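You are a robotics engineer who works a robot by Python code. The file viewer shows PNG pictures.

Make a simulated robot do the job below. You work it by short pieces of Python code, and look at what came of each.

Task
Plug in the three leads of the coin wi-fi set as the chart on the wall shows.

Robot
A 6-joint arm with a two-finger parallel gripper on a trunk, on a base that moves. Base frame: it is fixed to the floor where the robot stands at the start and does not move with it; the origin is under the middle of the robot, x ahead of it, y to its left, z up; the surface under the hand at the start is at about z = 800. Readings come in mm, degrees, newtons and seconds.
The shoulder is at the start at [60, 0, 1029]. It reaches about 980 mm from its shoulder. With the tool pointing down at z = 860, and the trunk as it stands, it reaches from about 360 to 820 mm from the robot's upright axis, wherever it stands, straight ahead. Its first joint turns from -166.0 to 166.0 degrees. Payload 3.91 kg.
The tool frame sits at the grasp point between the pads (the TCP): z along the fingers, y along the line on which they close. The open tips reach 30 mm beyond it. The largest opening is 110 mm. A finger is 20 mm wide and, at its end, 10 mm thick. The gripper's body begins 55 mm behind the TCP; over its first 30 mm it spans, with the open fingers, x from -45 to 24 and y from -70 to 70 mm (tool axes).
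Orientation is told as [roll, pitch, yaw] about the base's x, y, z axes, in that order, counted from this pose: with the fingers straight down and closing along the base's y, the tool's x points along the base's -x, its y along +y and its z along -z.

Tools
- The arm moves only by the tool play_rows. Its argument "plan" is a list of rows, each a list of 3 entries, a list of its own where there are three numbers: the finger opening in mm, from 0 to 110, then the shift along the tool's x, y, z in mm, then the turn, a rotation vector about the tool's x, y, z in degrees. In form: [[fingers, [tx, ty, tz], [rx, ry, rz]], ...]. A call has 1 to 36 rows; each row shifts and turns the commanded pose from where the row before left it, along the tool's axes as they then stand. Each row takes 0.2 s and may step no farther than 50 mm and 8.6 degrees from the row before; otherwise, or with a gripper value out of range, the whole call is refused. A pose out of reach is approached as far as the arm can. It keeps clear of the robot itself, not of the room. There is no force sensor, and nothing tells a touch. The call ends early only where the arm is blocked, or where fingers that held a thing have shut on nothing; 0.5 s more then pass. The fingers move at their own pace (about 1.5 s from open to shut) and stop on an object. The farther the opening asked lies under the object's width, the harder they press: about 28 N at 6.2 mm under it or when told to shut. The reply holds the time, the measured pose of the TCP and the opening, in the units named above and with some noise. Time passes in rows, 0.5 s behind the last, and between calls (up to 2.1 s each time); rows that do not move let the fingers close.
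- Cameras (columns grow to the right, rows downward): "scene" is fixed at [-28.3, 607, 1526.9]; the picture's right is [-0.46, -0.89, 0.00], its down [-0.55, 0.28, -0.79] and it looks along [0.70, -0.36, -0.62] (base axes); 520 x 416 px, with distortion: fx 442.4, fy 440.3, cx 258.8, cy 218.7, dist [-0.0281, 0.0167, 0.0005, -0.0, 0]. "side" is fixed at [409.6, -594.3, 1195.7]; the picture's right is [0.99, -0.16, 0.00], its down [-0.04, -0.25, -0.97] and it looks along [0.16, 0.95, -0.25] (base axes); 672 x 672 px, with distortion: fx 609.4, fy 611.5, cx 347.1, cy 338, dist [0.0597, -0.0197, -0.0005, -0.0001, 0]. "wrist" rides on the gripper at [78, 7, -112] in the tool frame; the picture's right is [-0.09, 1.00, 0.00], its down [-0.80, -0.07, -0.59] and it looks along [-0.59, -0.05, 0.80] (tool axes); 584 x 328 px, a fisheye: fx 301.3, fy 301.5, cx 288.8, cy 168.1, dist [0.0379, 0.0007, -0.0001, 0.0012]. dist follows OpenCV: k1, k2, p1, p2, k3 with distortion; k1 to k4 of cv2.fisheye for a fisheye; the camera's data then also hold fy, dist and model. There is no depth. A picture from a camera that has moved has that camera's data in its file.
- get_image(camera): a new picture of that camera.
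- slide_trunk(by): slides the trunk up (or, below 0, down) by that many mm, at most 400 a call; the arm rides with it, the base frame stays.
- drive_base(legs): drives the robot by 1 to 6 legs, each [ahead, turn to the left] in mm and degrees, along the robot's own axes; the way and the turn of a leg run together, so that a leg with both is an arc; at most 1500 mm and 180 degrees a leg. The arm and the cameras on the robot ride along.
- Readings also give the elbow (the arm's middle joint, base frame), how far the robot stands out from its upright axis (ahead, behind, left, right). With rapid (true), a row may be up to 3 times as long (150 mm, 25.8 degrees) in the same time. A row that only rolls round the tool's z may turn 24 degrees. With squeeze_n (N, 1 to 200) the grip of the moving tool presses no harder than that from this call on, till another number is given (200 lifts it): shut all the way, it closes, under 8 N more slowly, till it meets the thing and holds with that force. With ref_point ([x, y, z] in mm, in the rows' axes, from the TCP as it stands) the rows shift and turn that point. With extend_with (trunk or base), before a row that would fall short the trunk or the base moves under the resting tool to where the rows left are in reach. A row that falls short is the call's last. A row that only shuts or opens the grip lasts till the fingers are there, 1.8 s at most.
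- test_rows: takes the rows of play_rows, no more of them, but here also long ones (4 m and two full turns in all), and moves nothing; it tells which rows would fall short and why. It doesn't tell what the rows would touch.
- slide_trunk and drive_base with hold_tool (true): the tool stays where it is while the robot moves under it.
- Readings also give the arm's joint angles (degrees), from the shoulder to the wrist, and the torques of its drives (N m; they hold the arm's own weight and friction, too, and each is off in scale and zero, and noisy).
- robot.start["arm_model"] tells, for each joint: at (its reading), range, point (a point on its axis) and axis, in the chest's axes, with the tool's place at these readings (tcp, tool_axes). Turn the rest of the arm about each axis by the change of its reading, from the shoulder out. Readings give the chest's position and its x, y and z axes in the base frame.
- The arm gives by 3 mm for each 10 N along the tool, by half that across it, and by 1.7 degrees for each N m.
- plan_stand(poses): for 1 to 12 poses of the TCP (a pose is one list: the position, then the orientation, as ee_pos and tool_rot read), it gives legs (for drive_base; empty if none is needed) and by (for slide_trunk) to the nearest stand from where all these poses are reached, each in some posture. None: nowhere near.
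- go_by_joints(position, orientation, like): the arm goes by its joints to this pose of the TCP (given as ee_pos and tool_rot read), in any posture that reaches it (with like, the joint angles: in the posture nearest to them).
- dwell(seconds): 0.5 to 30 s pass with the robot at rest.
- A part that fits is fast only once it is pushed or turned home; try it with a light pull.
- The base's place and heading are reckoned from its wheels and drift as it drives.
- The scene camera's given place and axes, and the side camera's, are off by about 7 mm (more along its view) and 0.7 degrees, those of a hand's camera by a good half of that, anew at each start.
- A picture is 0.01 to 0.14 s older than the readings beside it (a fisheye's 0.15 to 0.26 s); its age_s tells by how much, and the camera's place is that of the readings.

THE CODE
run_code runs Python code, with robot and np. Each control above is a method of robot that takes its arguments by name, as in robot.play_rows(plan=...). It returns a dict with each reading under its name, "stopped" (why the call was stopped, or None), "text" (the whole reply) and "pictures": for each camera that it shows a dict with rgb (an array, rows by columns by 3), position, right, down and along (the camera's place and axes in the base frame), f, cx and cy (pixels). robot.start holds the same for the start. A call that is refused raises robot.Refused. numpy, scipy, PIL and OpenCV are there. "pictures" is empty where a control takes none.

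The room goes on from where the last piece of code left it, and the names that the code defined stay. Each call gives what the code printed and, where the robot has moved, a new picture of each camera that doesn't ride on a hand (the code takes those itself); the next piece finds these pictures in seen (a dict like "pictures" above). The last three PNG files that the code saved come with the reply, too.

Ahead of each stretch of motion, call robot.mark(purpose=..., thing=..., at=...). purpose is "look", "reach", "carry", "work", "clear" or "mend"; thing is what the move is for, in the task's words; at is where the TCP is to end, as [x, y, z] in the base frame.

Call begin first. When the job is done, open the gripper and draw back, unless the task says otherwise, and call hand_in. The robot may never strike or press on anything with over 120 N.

Request:
begin()

```text
The code runs in /workdir/runs/start0.
time_s: 0.0
ee_pos: [429.8, 8.9, 1204.1]
tool_rot: [0.0, 0.0, 0.0]
opening: 110.1
joint angles: [-1.3, -5.7, 0.0, 104.8, 0.0, 80.9, 1.3]
joint torques: [-0.65, -5.56, -0.06, -8.1, 0.08, 0.0, 0.02]
elbow: [59.7, -2.9, 1430.3]
trunk travel left (down, up): [-454.0, 156.0]
robot x, y, heading: [2.2, -6.3, -0.0]
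stands out: [474.0, 260.0, 276.0, 263.0]
chest position: [0.1, 0.2, 1029.7]
chest axes: [[1.0, 0.0, 0.0], [0.0, 1.0, 0.0], [0.0, 0.0, 1.0]]
at 0 s; pictures: scene, side
```

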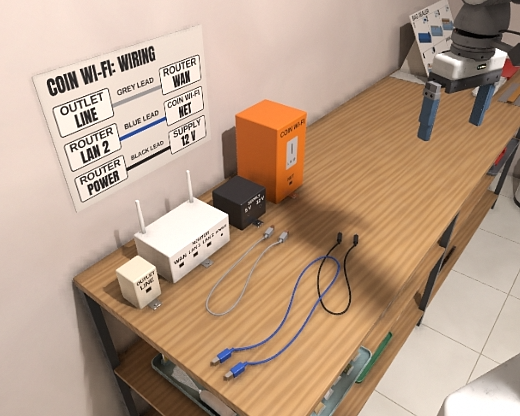

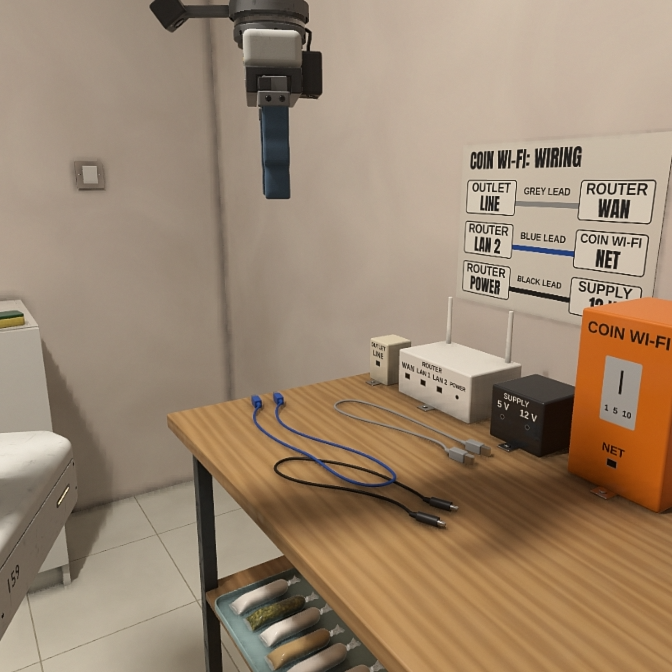

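```python
import cv2, json
from PIL import Image
s=robot.start
print({k:(v if k not in('pictures',) else None) for k,v in s.items()})
for c in ['scene','side','wrist']:
    r=robot.get_image(camera=c)
    p=r['pictures'][c]
    print(c,{k:v for k,v in p.items() if k!='rgb'})
    globals()['P0_'+c]=p
    Image.fromarray(p['rgb']).save(f'{c}0.png')
Image.fromarray(P0_scene['rgb'][80:400,90:400]).resize((1240,1280),Image.LANCZOS).save('a.png')
Image.fromarray(P0_side['rgb'][280:560,230:672]).resize((1768,1120),Image.LANCZOS).save('b.png')
Image.fromarray(P0_wrist['rgb']).resize((1752,984),Image.LANCZOS).save('c.png')
```

```text
{'stopped': None, 'text': 'time_s: 0.0\nee_pos: [429.8, 8.9, 1204.1]\ntool_rot: [0.0, 0.0, 0.0]\nopening: 110.1\njoint angles: [-1.3, -5.7, 0.0, 104.8, 0.0, 80.9, 1.3]\njoint torques: [-0.65, -5.56, -0.06, -8.1, 0.08, 0.0, 0.02]\nelbow: [59.7, -2.9, 1430.3]\ntrunk travel left (down, up): [-454.0, 156.0]\nrobot x, y, heading: [2.2, -6.3, -0.0]\nstands out: [474.0, 260.0, 276.0, 263.0]\nchest position: [0.1, 0.2, 1029.7]\nchest axes: [[1.0, 0.0, 0.0], [0.0, 1.0, 0.0], [0.0, 0.0, 1.0]]', 'time_s': 0.0, 'ee_pos': [429.8, 8.9, 1204.1], 'tool_rot': [0.0, 0.0, 0.0], 'opening': 110.1, 'joint angles': [-1.3, -5.7, 0.0, 104.8, 0.0, 80.9, 1.3], 'joint torques': [-0.65, -5.56, -0.06, -8.1, 0.08, 0.0, 0.02], 'elbow': [59.7, -2.9, 1430.3], 'trunk travel left (down, up)': [-454.0, 156.0], 'robot x, y, heading': [2.2, -6.3, -0.0], 'stands out': [474.0, 260.0, 276.0, 263.0], 'chest position': [0.1, 0.2, 1029.7], 'chest axes': [[1.0, 0.0, 0.0], [0.0, 1.0, 0.0], [0.0, 0.0, 1.0]], 'pictures': None, 'arm_model': {'at': [-1.31, -5.67, 0.0, 104.8, -0.01, 80.86, 1.31], 'range': [[-164.0, 164.0], [-84.0, 118.0], [0.0, 0.0], [2.0, 147.0], [-164.0, 164.0], [-115.0, 115.0], [-172.0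, 172.0]], 'point': [[60.0, 0.0, -159.8], [60.0, 0.0, 0.2], [48.1, -0.3, 119.6], [58.0, -0.1, 401.9], [180.9, 2.7, 420.5], [429.2, 8.4, 380.5], [429.2, 8.4, 310.5]], 'axis': [[0.0, 0.0, -1.0], [-0.0228, 0.9997, 0.0], [0.0, 0.0, 0.0], [-0.0228, 0.9997, 0.0], [0.9871, 0.0225, -0.1587], [-0.0228, 0.9997, -0.0001], [0.0001, -0.0001, -1.0]], 'slides': [False, False, False, False, False, False, False], 'tcp': [429.3, 8.4, 175.5], 'tool_axes': [[-1.0, 0.0001, -0.0001], [0.0001, 1.0, -0.0001], [0.0001, -0.0001, -1.0]]}}
scene {'position': array([ -28.3,  607. , 1526.9]), 'right': array([-0.4594, -0.8882,  0.    ]), 'down': array([-0.5483,  0.2836, -0.7867]), 'along': array([ 0.6988, -0.3614, -0.6173]), 'f': 442.4, 'cx': 258.8, 'cy': 218.7, 'fy': 440.3, 'dist': array([-0.0281,  0.0167,  0.0005, -0.    ,  0.    ]), 'model': 'radial', 'age_s': 0.084}
side {'position': array([ 409.6, -594.3, 1195.7]), 'right': array([ 0.987 , -0.1604,  0.    ]), 'down': array([-0.0408, -0.251 , -0.9671]), 'along': array([ 0.1552,  0.9546, -0.2543]), 'f': 609.4, 'cx': 347.1, 'cy': 338.0, 'fy': 611.5, 'dist': array([ 0.0597, -0.0197, -0.0005, -0.0001,  0.    ]), 'model': 'radial', 'age_s': 0.069}
wrist {'position': array([ 351.1,   15.9, 1315.1]), 'right': array([8.89e-02, 9.96e-01, 8.00e-04]), 'down': array([ 0.8   , -0.0718,  0.5957]), 'along': array([ 0.5934, -0.0523, -0.8032]), 'f': 301.3, 'cx': 288.8, 'cy': 168.1, 'fy': 301.5, 'dist': array([ 0.0379,  0.0007, -0.0001,  0.0012]), 'model': 'fisheye', 'age_s': 0.213}
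at 0 s; pictures: a.png, b.png, c.png
```

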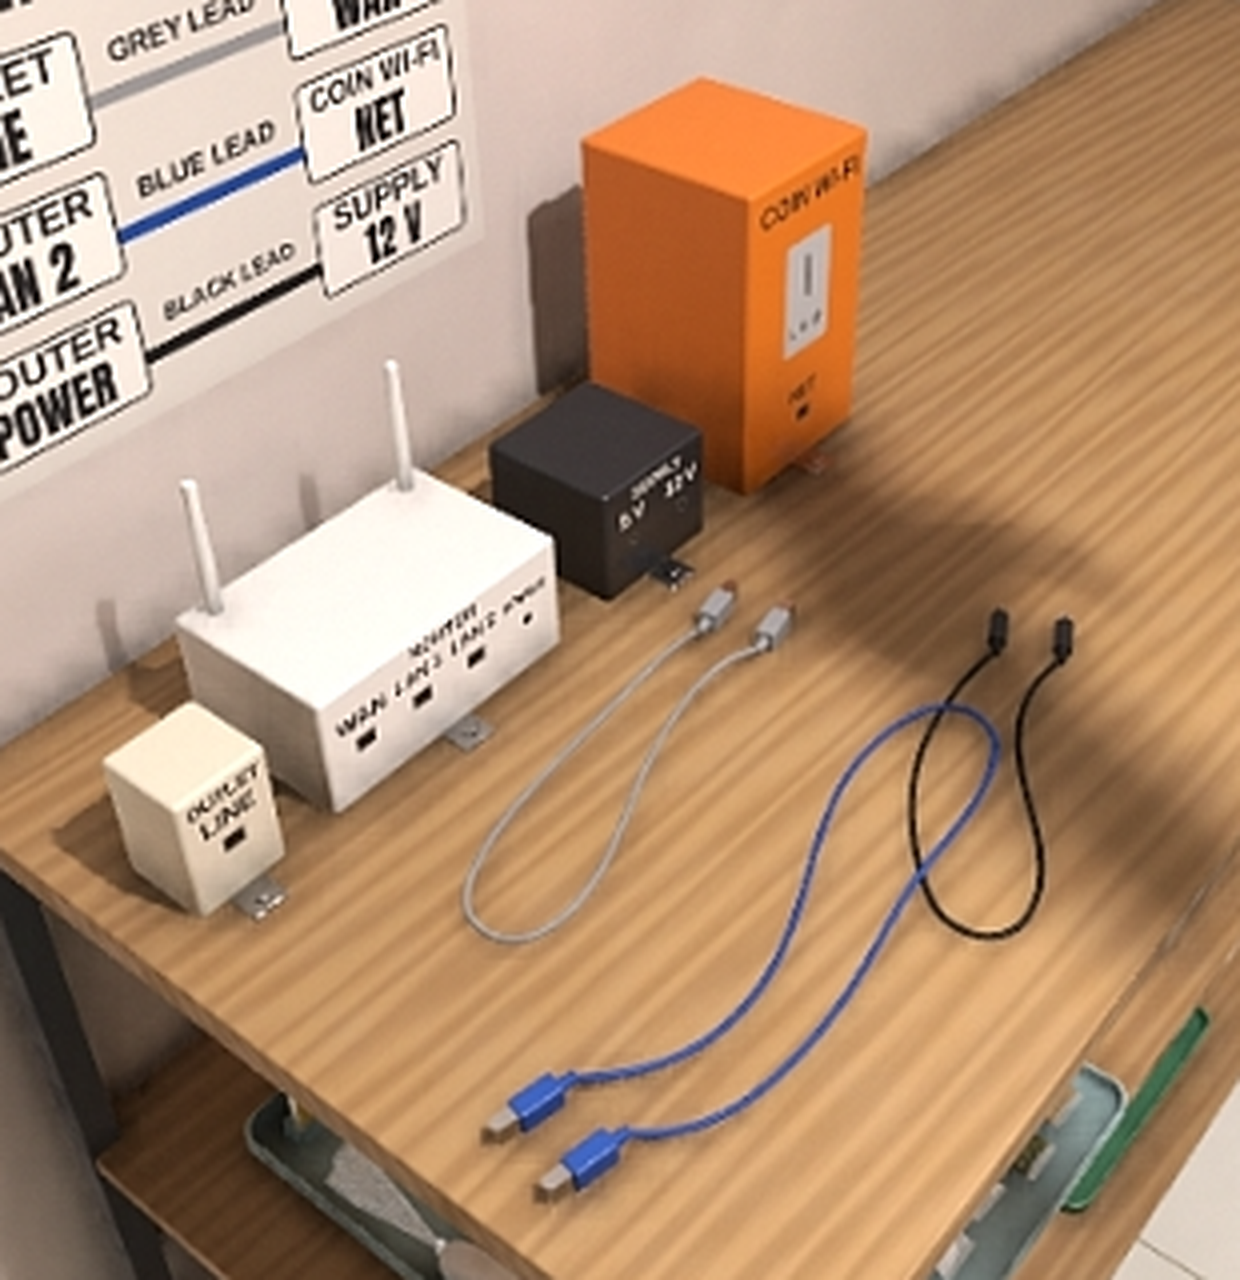

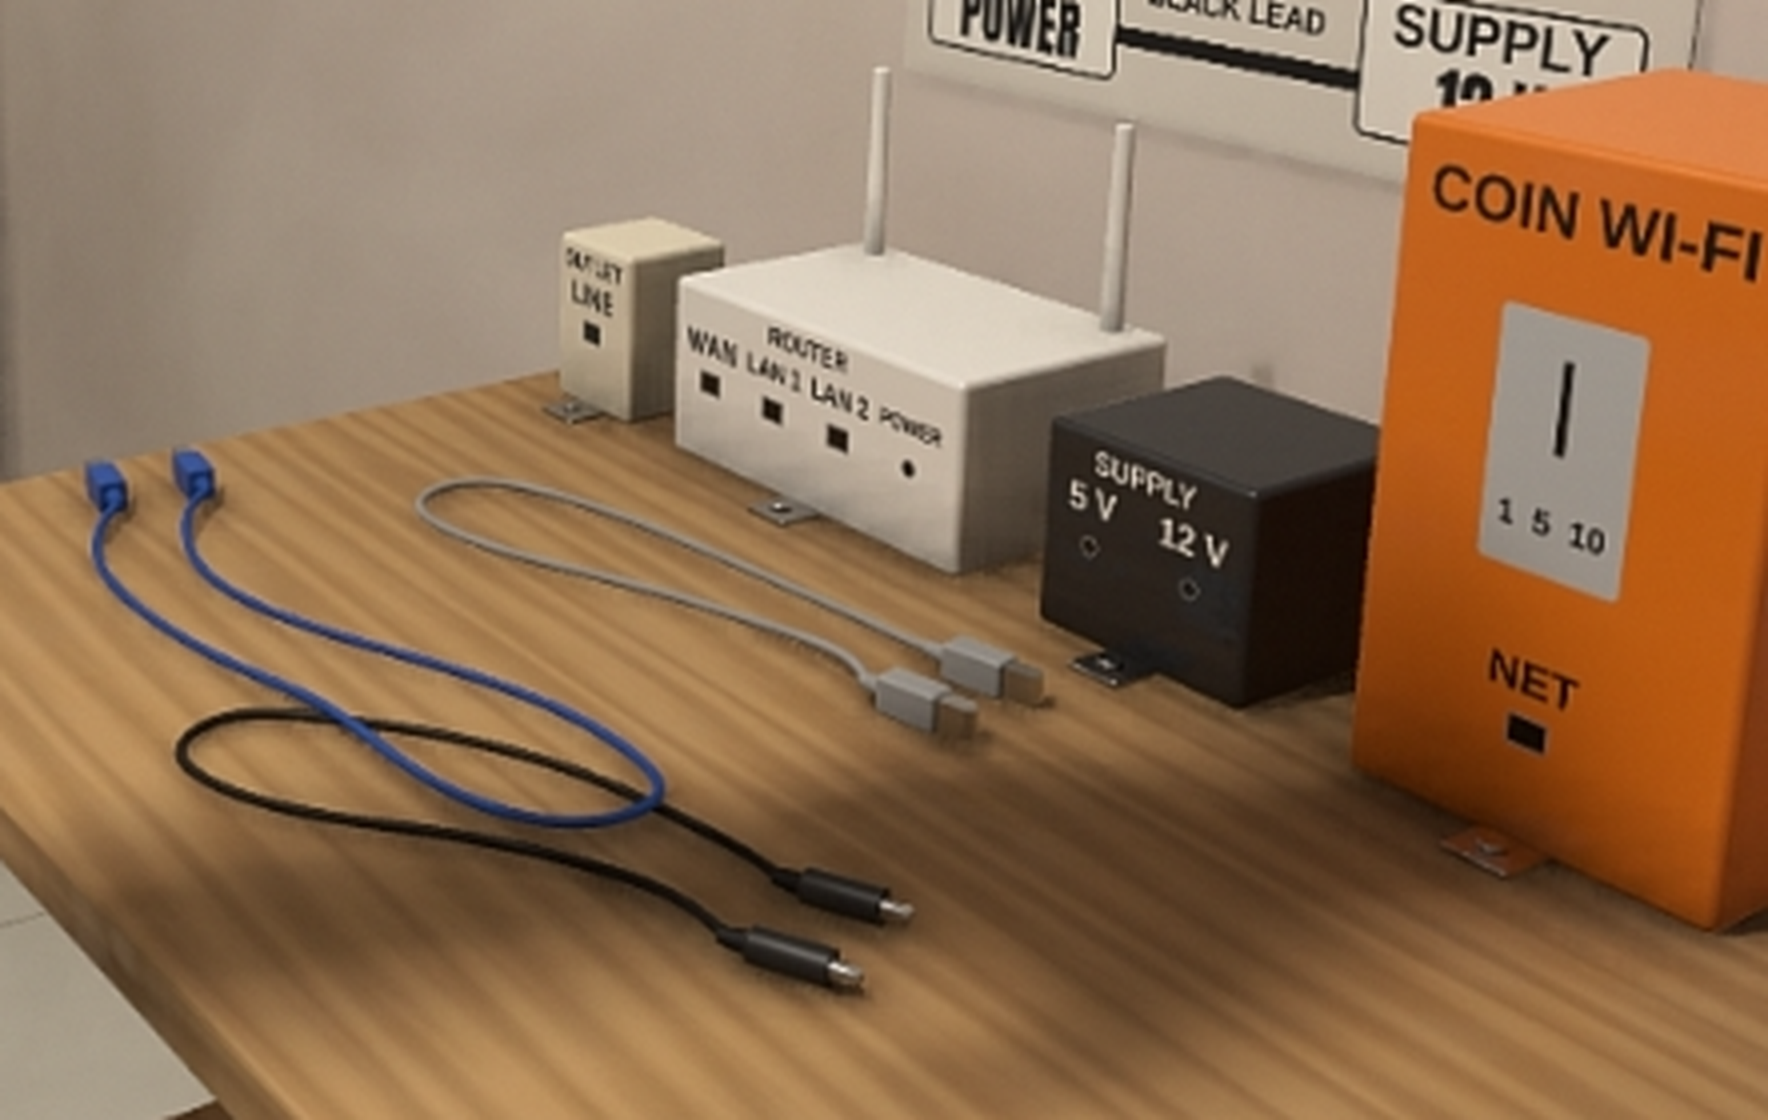

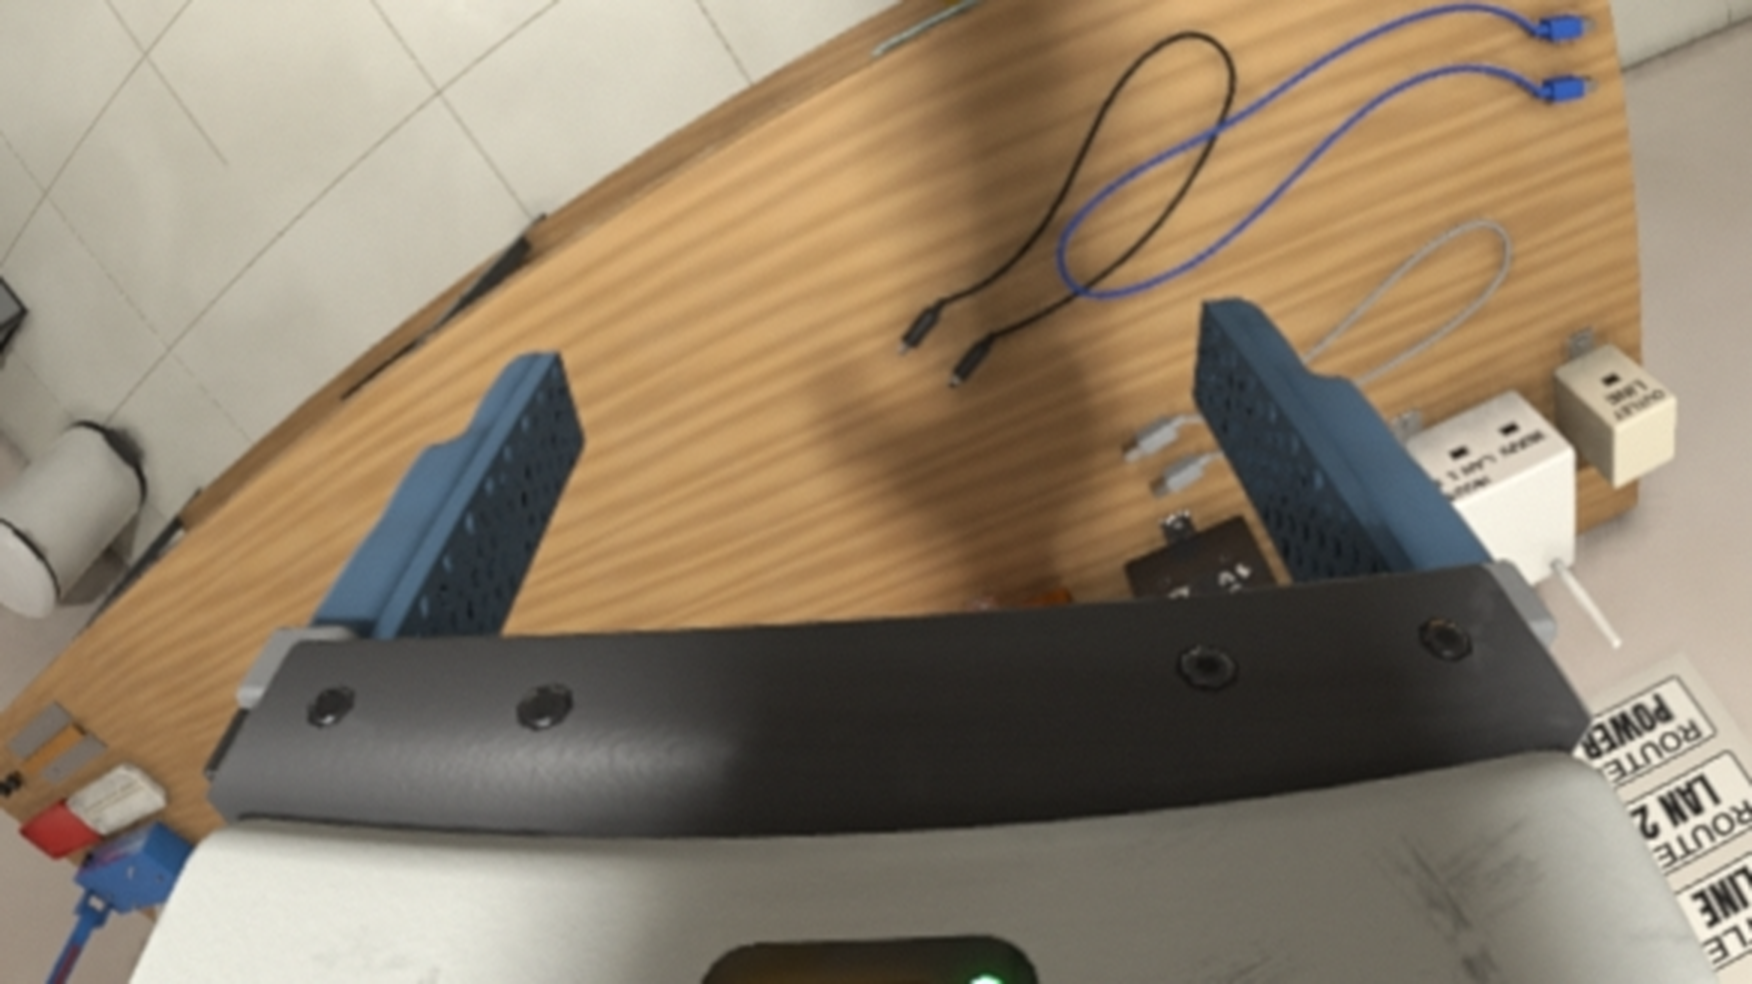

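```python
from scipy.spatial.transform import Rotation as Rot
from scipy.optimize import least_squares
np.set_printoptions(precision=2,suppress=True,linewidth=160)
def camR(p):
    R=np.array([p['right'],p['down'],p['along']],float)
    u,_,vt=np.linalg.svd(R); return u@vt
def K(p): return np.array([[p['f'],0,p['cx']],[0,p['fy'],p['cy']],[0,0,1.]])
def proj(p,X):
    X=np.atleast_2d(np.array(X,float)); Y=(X-p['position'])@camR(p).T
    if p['model']=='fisheye':
        r=np.hypot(Y[:,0],Y[:,1]); th=np.arctan2(r,Y[:,2]); k=p['dist']
        td=th*(1+k[0]*th**2+k[1]*th**4+k[2]*th**6+k[3]*th**8)
        sc=td/np.maximum(r,1e-9)
        return np.c_[p['f']*Y[:,0]*sc+p['cx'],p['fy']*Y[:,1]*sc+p['cy']]
    return cv2.projectPoints(Y,np.zeros(3),np.zeros(3),K(p),np.array(p['dist'],float))[0].reshape(-1,2)
def ray(p,uv):
    uv=np.array(uv,float).reshape(-1,1,2)
    if p['model']=='fisheye': n=cv2.fisheye.undistortPoints(uv,K(p),np.array(p['dist'],float))
    else: n=cv2.undistortPoints(uv,K(p),np.array(p['dist'],float))
    n=n.reshape(-1,2); d=np.c_[n,np.ones(len(n))]@camR(p)
    d/=np.linalg.norm(d,axis=1,keepdims=True)
    return d if len(d)>1 else d[0]
def onz(p,uv,z):
    d=ray(p,uv); 
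    t=(z-p['position'][2])/d[...,2]
    return p['position']+d*np.asarray(t)[...,None]
def tri(obs):
    A=np.zeros((3,3));b=np.zeros(3)
    for p,uv in obs:
        d=ray(p,uv);M=np.eye(3)-np.outer(d,d);A+=M;b+=M@p['position']
    X=np.linalg.solve(A,b)
    return X,[np.round(proj(p,X)[0]-uv,1) for p,uv in obs]
def avg(c,n=8):
    ims=[];ps=[];rs=[]
    for i in range(n):
        r=robot.get_image(camera=c);p=r['pictures'][c];ims.append(p['rgb'].astype(float));ps.append(p);rs.append(r)
    q=dict(p);q['rgb']=np.clip(np.mean(ims,0)+.5,0,255).astype(np.uint8);q['fl']=np.mean(ims,0)
    for k in['position','right','down','along']: q[k]=np.mean([x[k] for x in ps],0)
    q['r']=rs
    return q
def crop(p,box,s,name=None,grid=10,pts=None,gain=1.0,gamma=1.0):
    x0,y0,x1,y1=box
    im=p['fl'] if 'fl' in p else p['rgb'].astype(float)
    im=im[y0:y1,x0:x1]
    im=cv2.resize(im,None,fx=s,fy=s,interpolation=cv2.INTER_CUBIC)
    im=np.clip(255*(np.clip(im,0,255)/255)**gamma*gain,0,255).astype(np.uint8).copy()
    if grid:
        for x in range((x0//grid+1)*grid,x1,grid):
            X=int((x-x0+.5)*s);cv2.line(im,(X,0),(X,8),(255,255,0),1);cv2.putText(im,str(x),(X-12,20),0,.4,(255,255,0),1)
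            for y in range((y0//grid+1)*grid,y1,grid):
                cv2.circle(im,(X,int((y-y0+.5)*s)),1,(0,255,255),-1)
        for y in range((y0//grid+1)*grid,y1,grid):
            Y=int((y-y0+.5)*s);cv2.line(im,(0,Y),(8,Y),(255,255,0),1);cv2.putText(im,str(y),(10,Y+4),0,.4,(255,255,0),1)
    if pts is not None:
        for u,v in pts: cv2.drawMarker(im,(int(round((u-x0+.5)*s-.5)),int(round((v-y0+.5)*s-.5))),(255,0,0),0,9,1)
    if name: Image.fromarray(im).save(name)
    return im
S0=avg('scene');D0=avg('side');W0=avg('wrist')
print(W0['r'][0].keys()); print(W0['r'][0]['text']);print([r['pictures']['wrist']['position'] for r in W0['r']])
print(np.std([r['pictures']['side']['rgb'].astype(float) for r in D0['r']],0).mean())
crop(S0,(105,90,315,320),6,'a.png');crop(D0,(360,290,672,520),5,'b.png');
```

```text
dict_keys(['stopped', 'text', 'taken', 'pictures'])
taken
[array([ 351.1,   15.9, 1315.1]), array([ 351.1,   15.9, 1315.1]), array([ 351.1,   15.9, 1315.1]), array([ 351.1,   15.9, 1315.1]), array([ 351.1,   15.9, 1315.1]), array([ 351.1,   15.9, 1315.1]), array([ 351.1,   15.9, 1315.1]), array([ 351.1,   15.9, 1315.1])]
0.6908739849347307
at 0 s; pictures: a.png, b.png
```

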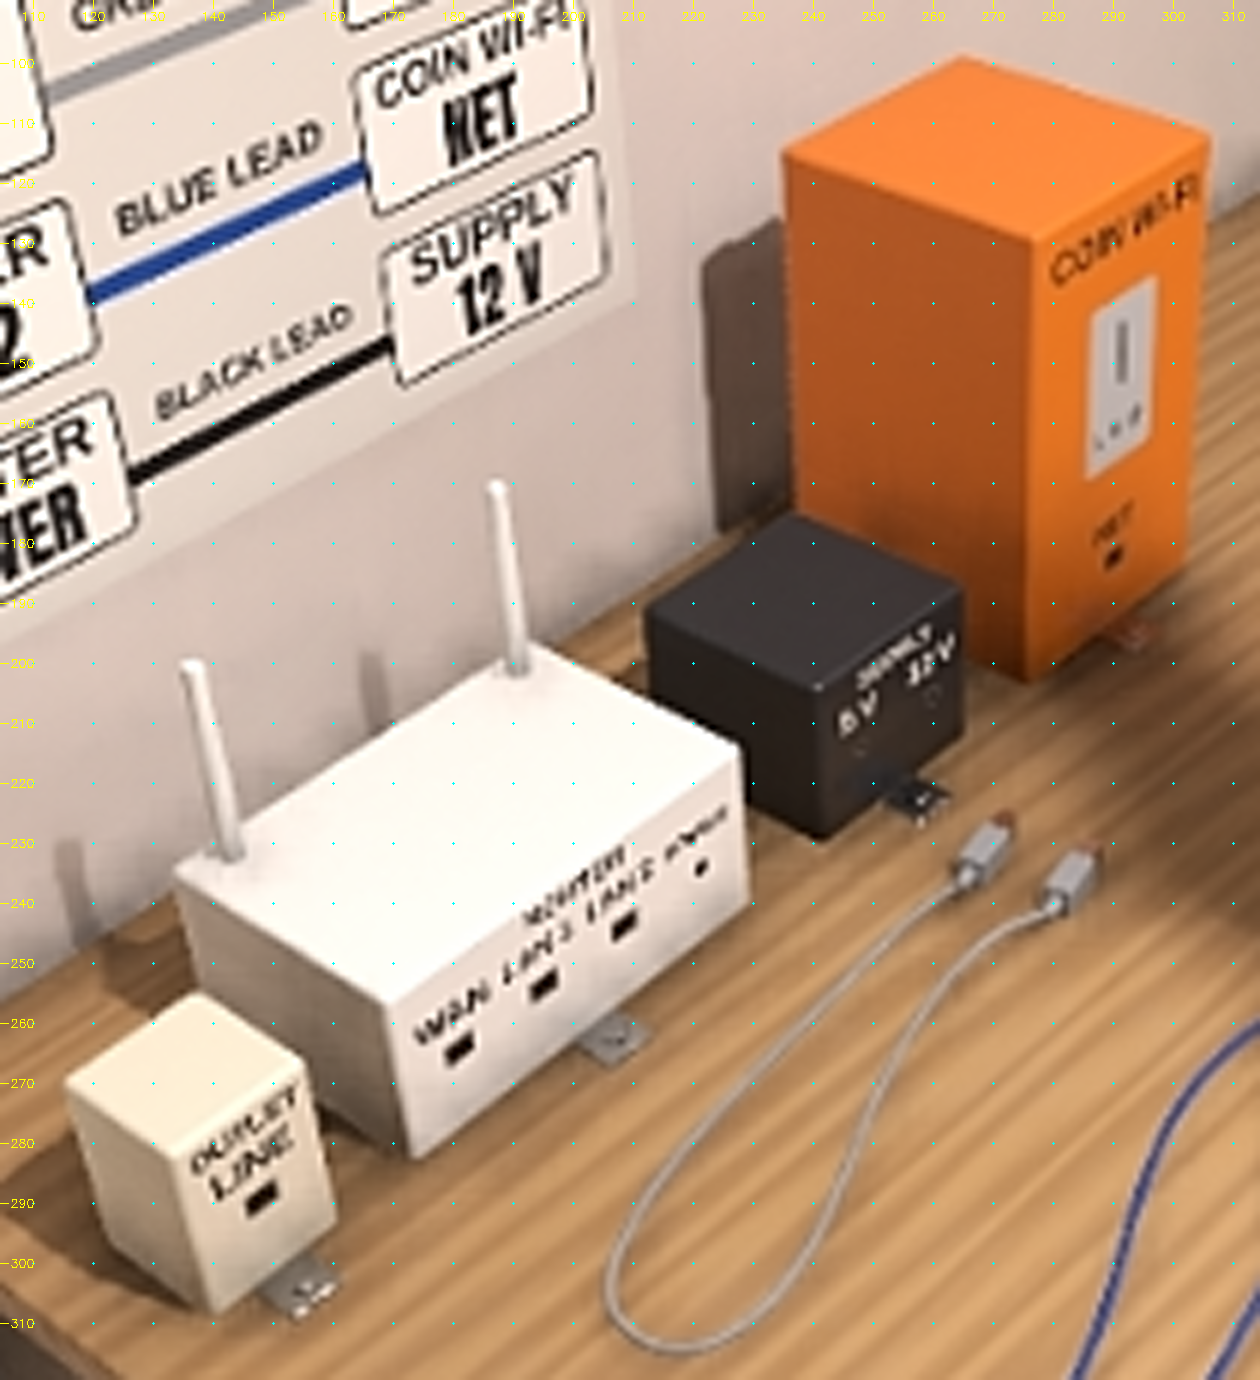

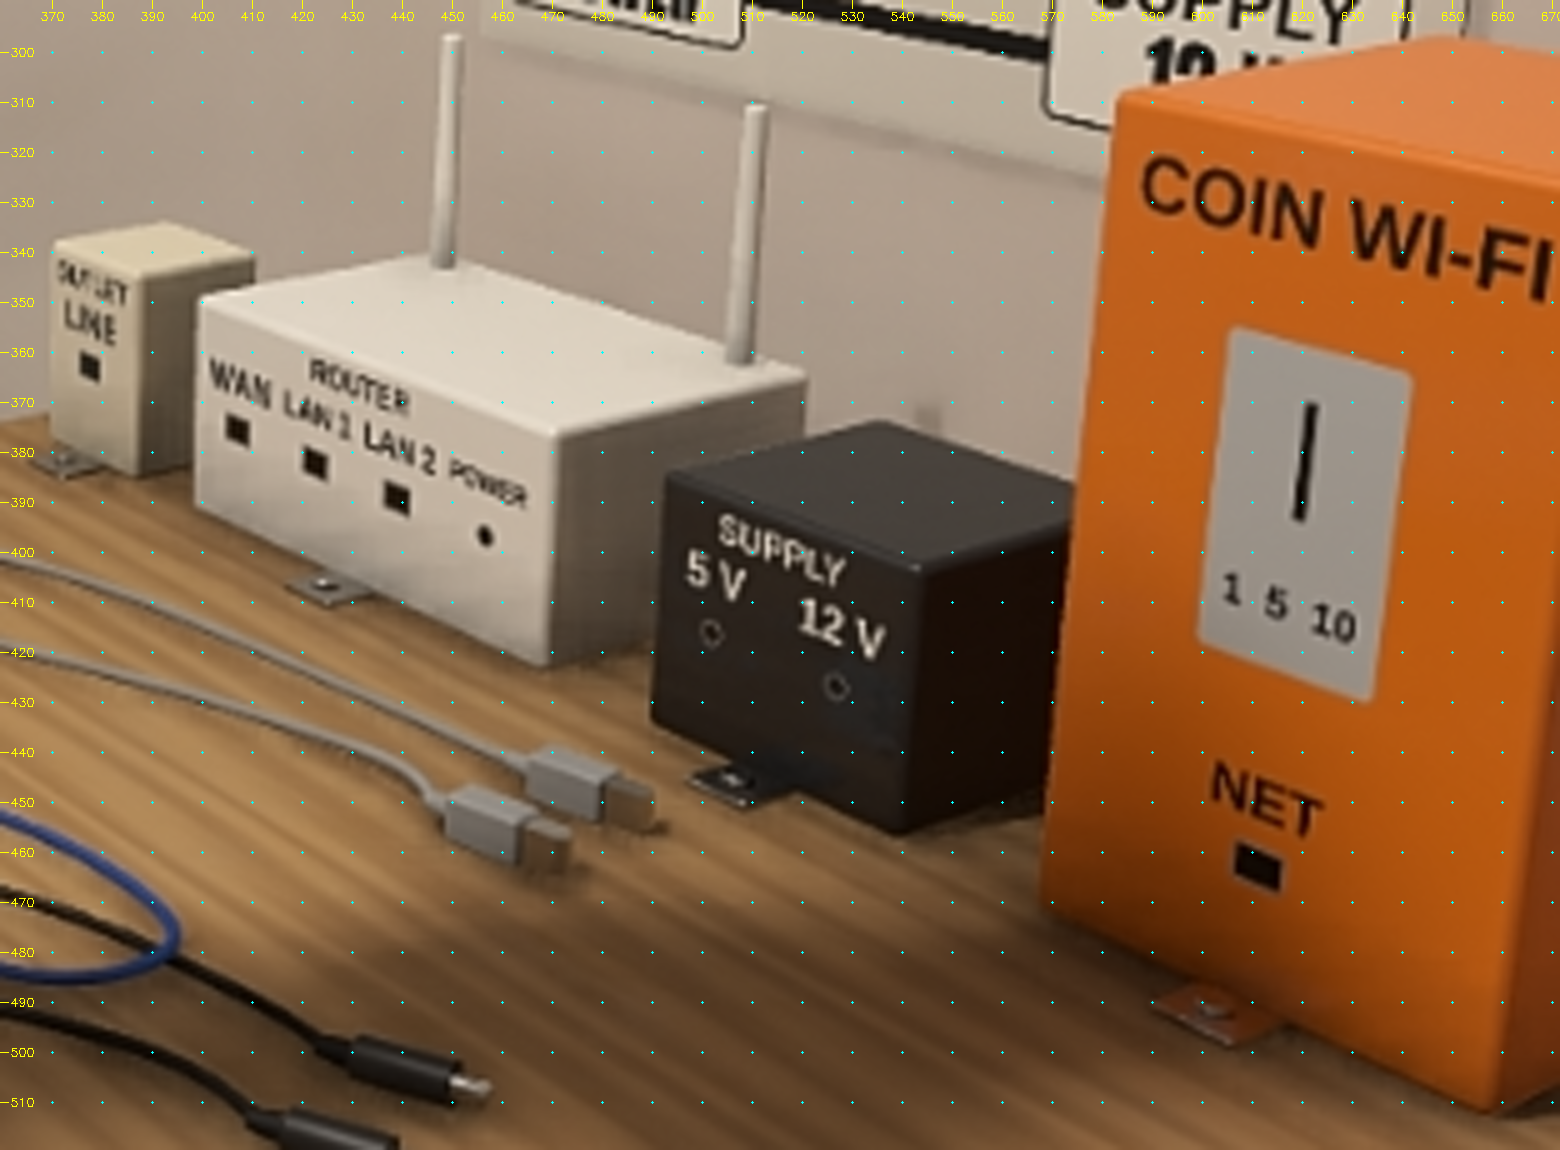

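```python
a=crop(S0,(200,335,260,390),12,grid=5);b=crop(S0,(255,215,370,255),12,grid=5)
def stack(ims,name,h=False):
    if h:
        H=max(i.shape[0] for i in ims); o=np.hstack([np.pad(i,((0,H-i.shape[0]),(0,4),(0,0))) for i in ims])
    else:
        W=max(i.shape[1] for i in ims); o=np.vstack([np.pad(i,((0,4),(0,W-i.shape[1]),(0,0))) for i in ims])
    if name: Image.fromarray(o).save(name)
    return o
stack([a,b],'a.png')
a=crop(D0,(240,385,295,420),14,grid=5);b=crop(D0,(400,430,500,535),12,grid=5)
stack([a,b],'b.png',True)
crop(W0,(290,0,584,220),6,'c.png');
```

```text
at 0 s; pictures: a.png, b.png, c.png
```

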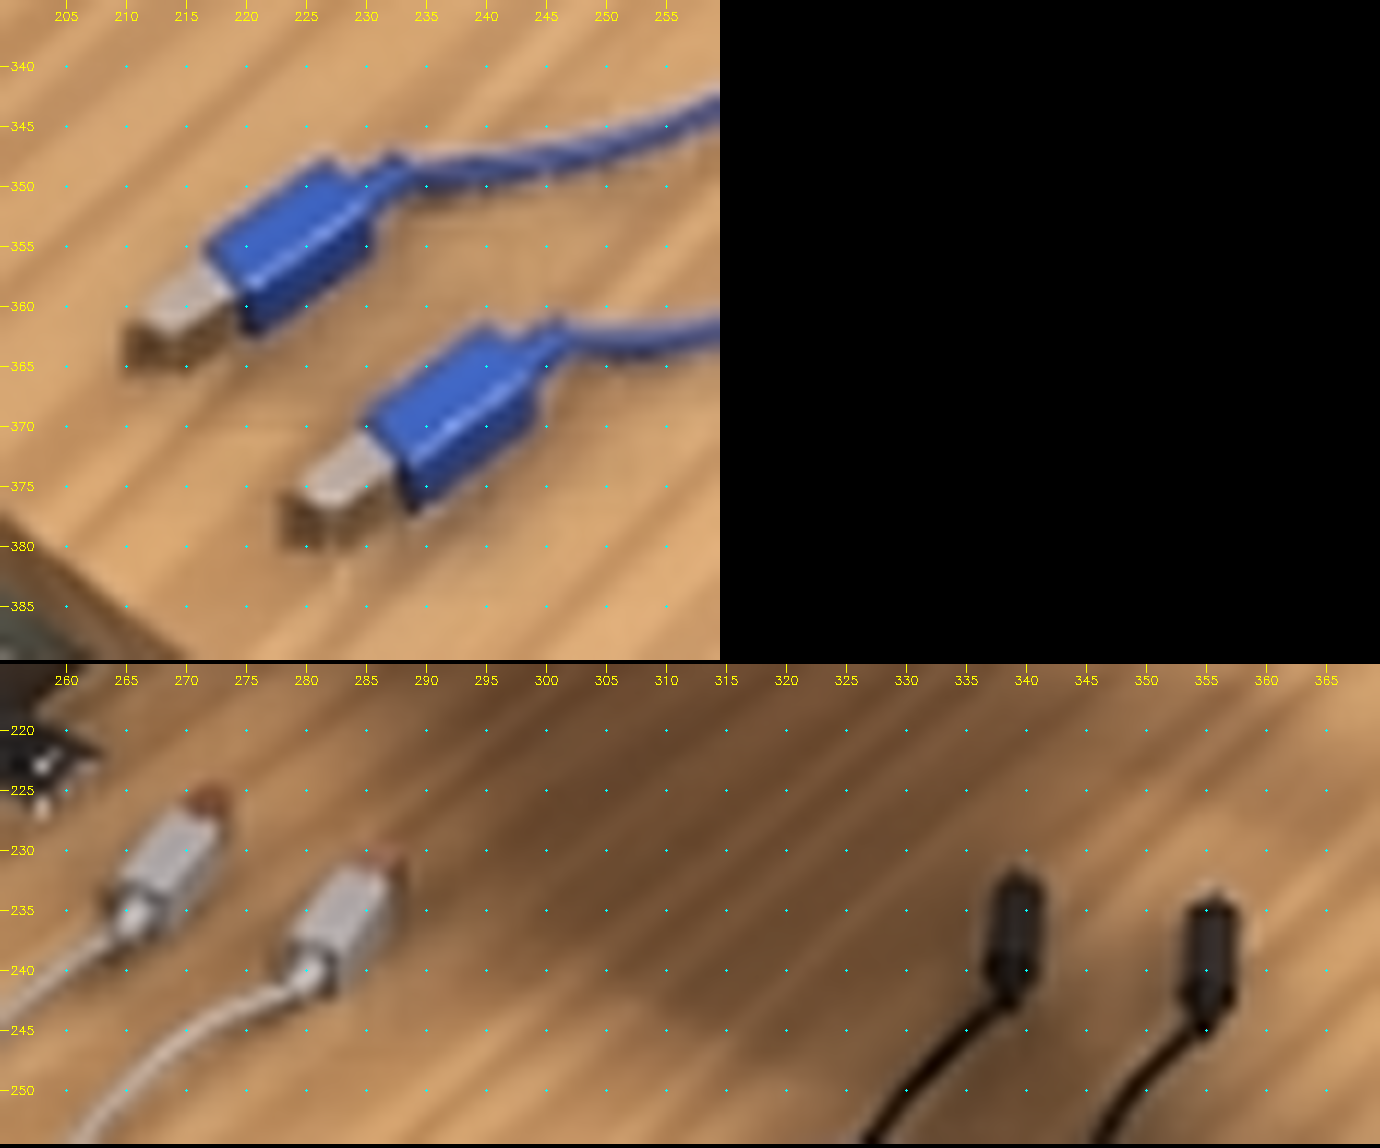

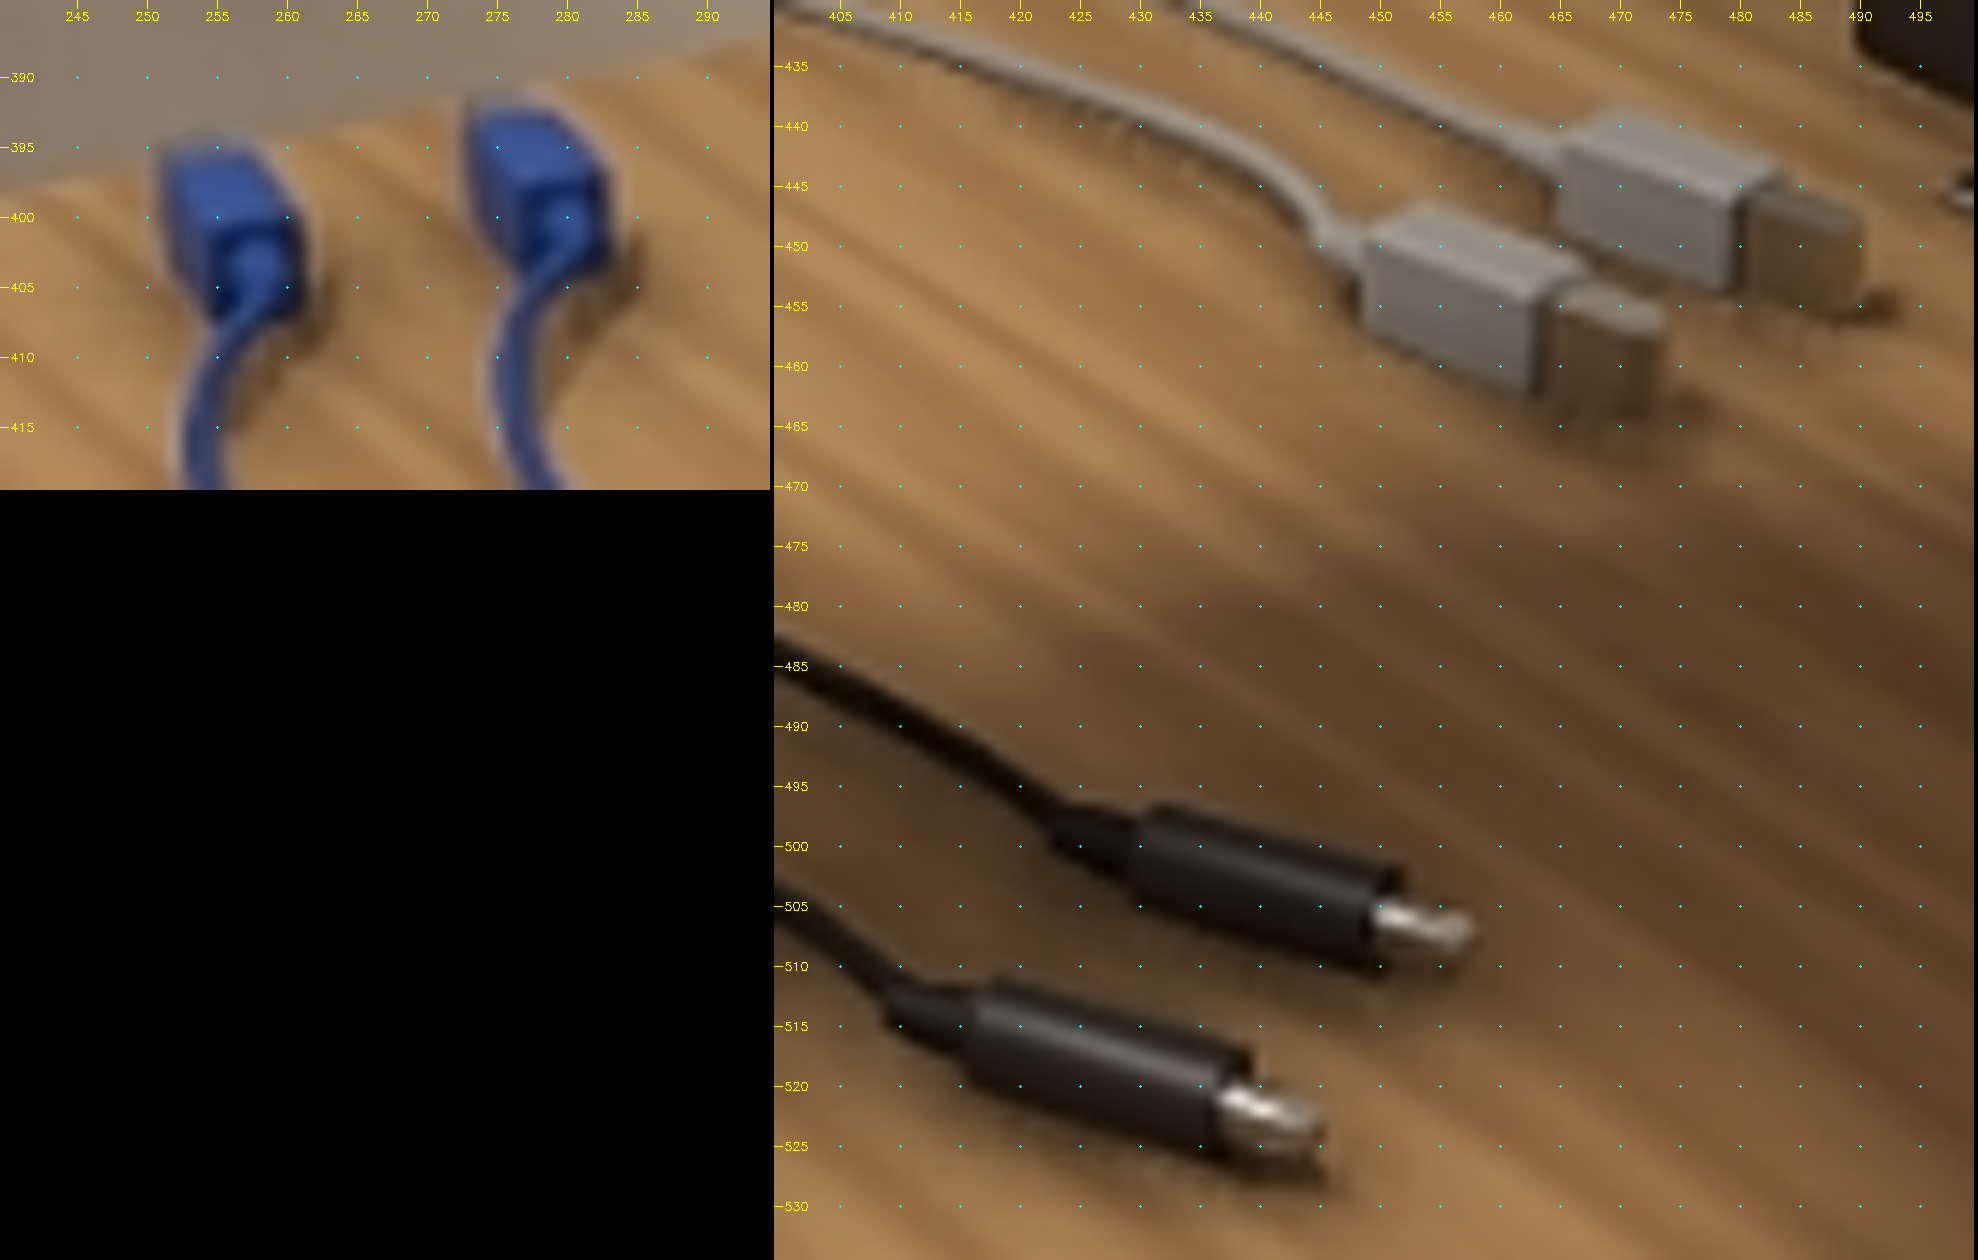

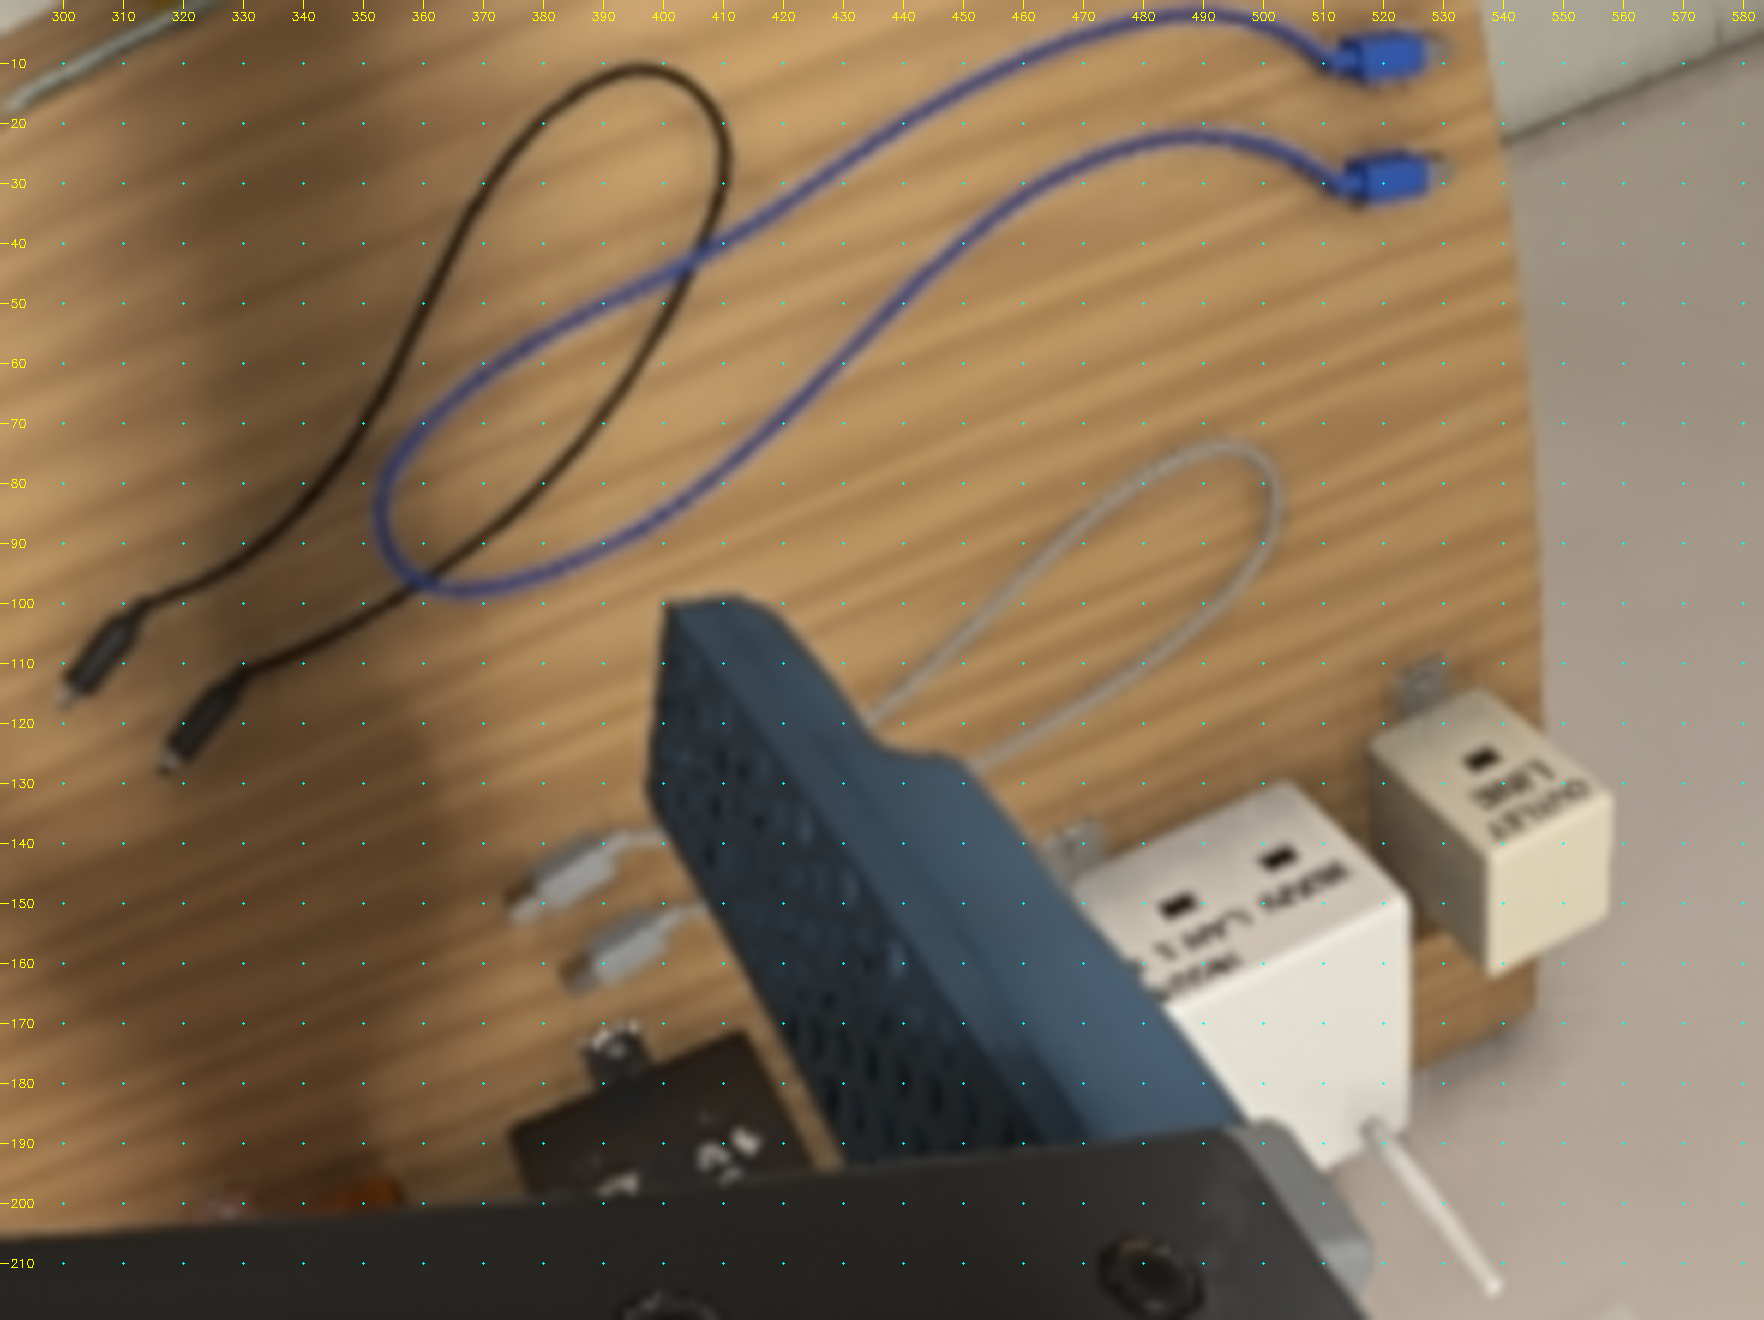

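```python
def sA(x,y): return (105+x/6-.5,90+y/6-.5)
def dB(x,y): return (360+x/5-.5,290+y/5-.5)
def wC(x,y): return (290+x/6-.5,y/6-.5)
def blob(p,uv,r=5,dark=True):
    im=(p['fl']/255).mean(2); u,v=uv
    for it in range(3):
        x0,y0=int(round(u))-r,int(round(v))-r
        w=im[y0:y0+2*r+1,x0:x0+2*r+1]
        bg=np.median(np.r_[w[0],w[-1],w[:,0],w[:,-1]]);m=w.min()
        t=np.clip((bg-w)/(bg-m)-.2,0,.6)
        n,l=cv2.connectedComponents((t>0).astype(np.uint8));t=t*(l==l[r,r])
        yy,xx=np.mgrid[:2*r+1,:2*r+1];u=x0+(t*xx).sum()/t.sum();v=y0+(t*yy).sum()/t.sum()
    return np.array([u,v])
OB={}
OB['LINE']=[(S0,blob(S0,sA(261,1199),4)),(D0,blob(D0,dB(90,367),4)),(W0,blob(W0,wC(1481,759),4))]
OB['WAN']=[(S0,blob(S0,sA(459,1050),4)),(D0,blob(D0,dB(238,431),4)),(W0,blob(W0,wC(1277,857),4))]
OB['LAN1']=[(S0,blob(S0,sA(543,986),4)),(D0,blob(D0,dB(315,464),5)),(W0,blob(W0,wC(1177,906),4))]
OB['LAN2']=[(S0,blob(S0,sA(624,926),4)),(D0,blob(D0,dB(397,499),5))]
OB['POWER']=[(S0,blob(S0,sA(701,868),3)),(D0,blob(D0,dB(485,536),4))]
OB['NET']=[(S0,blob(S0,sA(1114,557),4)),(D0,blob(D0,dB(1257,867),7))]
OB['12V']=[(S0,sA(933,697)),(D0,dB(836,686))]
OB['5V']=[(S0,sA(860,747)),(D0,dB(711,633))]
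OB['ant1']=[(S0,sA(191,665)),(D0,dB(452,36)),(W0,wC(1492,1285))]
OB['ant2']=[(S0,sA(497,485)),(D0,dB(757,107))]
OB['slot']=[(S0,sA(1123,353)),(D0,dB(1305,462))]
OB['rTL']=[(S0,sA(388,1003)),(D0,dB(198,297)),(W0,wC(1409,900))]
OB['rTR']=[(S0,sA(741,746)),(D0,dB(556,433))]
OB['rBL']=[(S0,sA(413,1161)),(D0,dB(196,505)),(W0,wC(1286,778))]
OB['rBR']=[(S0,sA(751,901)),(D0,dB(547,668))]
OB['oTL']=[(S0,sA(172,1155)),(D0,dB(54,243)),(W0,wC(1613,797))]
OB['oTR']=[(S0,sA(303,1063)),(D0,dB(140,273)),(W0,wC(1490,854))]
OB['oBL']=[(S0,sA(214,1315)),(W0,wC(1481,688))]
OB['oBR']=[(S0,sA(338,1217)),(D0,dB(136,478)),(W0,wC(1368,744))]
OB['sTL']=[(S0,sA(818,686)),(D0,dB(666,474))]
OB['sTR']=[(S0,sA(964,589)),(D0,dB(917,569))]
OB['sBL']=[(S0,sA(821,841)),(D0,dB(650,720)),(W0,wC(744,1030))]
OB['sBR']=[(S0,sA(964,733)),(D0,dB(900,836)),(W0,wC(508,1130))]
OB['cTL']=[(S0,sA(1034,241)),(D0,dB(1118,93))]
OB['cBL']=[(S0,sA(1029,684)),(D0,dB(1039,906))]
OB['cBR']=[(S0,sA(1187,567)),(D0,dB(1490,1116))]
OB['b1']=[(S0,(223.8,355)),(D0,(278,398.2)),(W0,(521,29))]
OB['b2']=[(S0,(237,369.2)),(D0,(256,401.3)),(W0,(520.7,8.8))]
OB['g1']=[(S0,(268.5,231.7)),(D0,(474,446.5)),(W0,(393.8,157.5))]
OB['g2']=[(S0,(283,236.5)),(D0,(458,454.5)),(W0,(385,144.7))]
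OB['k1']=[(S0,(339,236.8)),(D0,(440.3,503.5)),(W0,(323,120))]
OB['k2']=[(S0,(355.3,239)),(D0,(427.3,518.5)),(W0,(306.5,109))]
for k,o in OB.items():
    X,e=tri(o);print(k,X,e)
```

```text
LINE [640.86 525.15 845.15] [array([-2.1, -0.6]), array([-5.6, -0. ]), array([-3.4,  3.1])]
WAN [678.83 439.26 845.38] [array([-2. , -0.2]), array([-5.5, -0.1]), array([-3.5,  3.1])]
LAN1 [696.85 399.43 845.16] [array([-2.1,  0. ]), array([-5.6, -0.2]), array([-3.7,  3.1])]
LAN2 [720.27 354.13 843.35] [array([-0.6, -1.5]), array([-1.5,  1.6])]
POWER [737.66 313.25 843.93] [array([-0.5, -1.3]), array([-1.4,  1.5])]
NET [850.82  54.14 845.56] [array([-0.1, -0.4]), array([-0.7,  0.8])]
12V [796.36 178.   844.41] [array([-0.4, -1.1]), array([-1.3,  1.5])]
5V [777.71 222.35 844.59] [array([-0.3, -0.9]), array([-1. ,  1.2])]
ant1 [771.81 491.54 977.93] [array([-2. , -0.1]), array([-5.3,  0.4]), array([-3.8,  3.3])]
ant2 [838.56 348.31 977.55] [array([-0.2, -1. ]), array([-0.8,  1.2])]
slot [851.49  54.26 953.05] [array([-0.1, -0.3]), array([-0.4,  0.5])]
rTL [668.64 464.89 889.18] [array([-2.3, -0.6]), array([-5.7, -0.1]), array([-3.9,  3. ])]
rTR [750.57 287.87 887.43] [array([-0.4, -1.2]), array([-1.2,  1.4])]
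rBL [669.46 465.27 807.51] [array([-2. , -0.2]), array([-5.8,  0.1]), array([-3.3,  3.3])]
rBR [750.72 287.61 806.79] [array([-0.6, -1.5]), array([-1.7,  1.8])]
oTL [631.02 551.44 889.02] [array([-2.3, -0.7]), array([-5.7, -0.1]), array([-3.7,  3.2])]
oTR [653.8  499.73 888.44] [array([-2.1, -0.7]), array([-6. ,  0.5]), array([-3.4,  3.7])]
oBL [617.86 548.35 818.56] [array([-0., -0.]), array([-0., -0.])]
oBR [654.2  499.05 808.67] [array([-2.2, -0.2]), array([-5.5, -0.5]), array([-3.7,  3. ])]
sTL [770.11 244.23 888.43] [array([-0.2, -0.7]), array([-0.8,  0.9])]
sTR [807.4  157.09 887.7 ] [array([-0.3, -1. ]), array([-1.2,  1.4])]
sBL [765.96 251.61 807.48] [array([-1.8,  0.6]), array([-4.9, -0.6]), array([-3.5,  2.6])]
sBR [805.26 162.57 807.47] [array([-2. ,  0.7]), array([-5.3, -0.6]), array([-3.6,  2.4])]
cTL [ 828.68  114.23 1032.2 ] [array([-0.1, -0.5]), array([-0.6,  0.9])]
cBL [827.07 111.69 807.52] [array([-0.2, -0.5]), array([-0.7,  0.8])]
cBR [876.81  -4.29 808.02] [array([-0.2, -0.6]), array([-1.1,  1.2])]
b1 [442.02 442.29 815.23] [array([-2.2, -0.8]), array([-6. , -0.5]), array([-3. ,  3.5])]
b2 [403.18 433.31 815.54] [array([-2.3, -0.8]), array([-6. , -0.7]), array([-3. ,  3.4])]
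g1 [720.26 197.68 813.45] [array([-1.9,  0.8]), array([-5. , -0.8]), array([-3.5,  2.7])]
g2 [687.23 174.92 813.67] [array([-2. ,  0.8]), array([-5.6, -0.7]), array([-3.7,  3.1])]
k1 [622.84  50.91 812.14] [array([-1.7,  1. ]), array([-5.5, -0.6]), array([-3.2,  3.2])]
k2 [597.3   20.79 812.4 ] [array([-1.9,  1. ]), array([-5.9, -0.8]), array([-3.4,  3.3])]
at 0 s; pictures: none, as the robot has not moved
```

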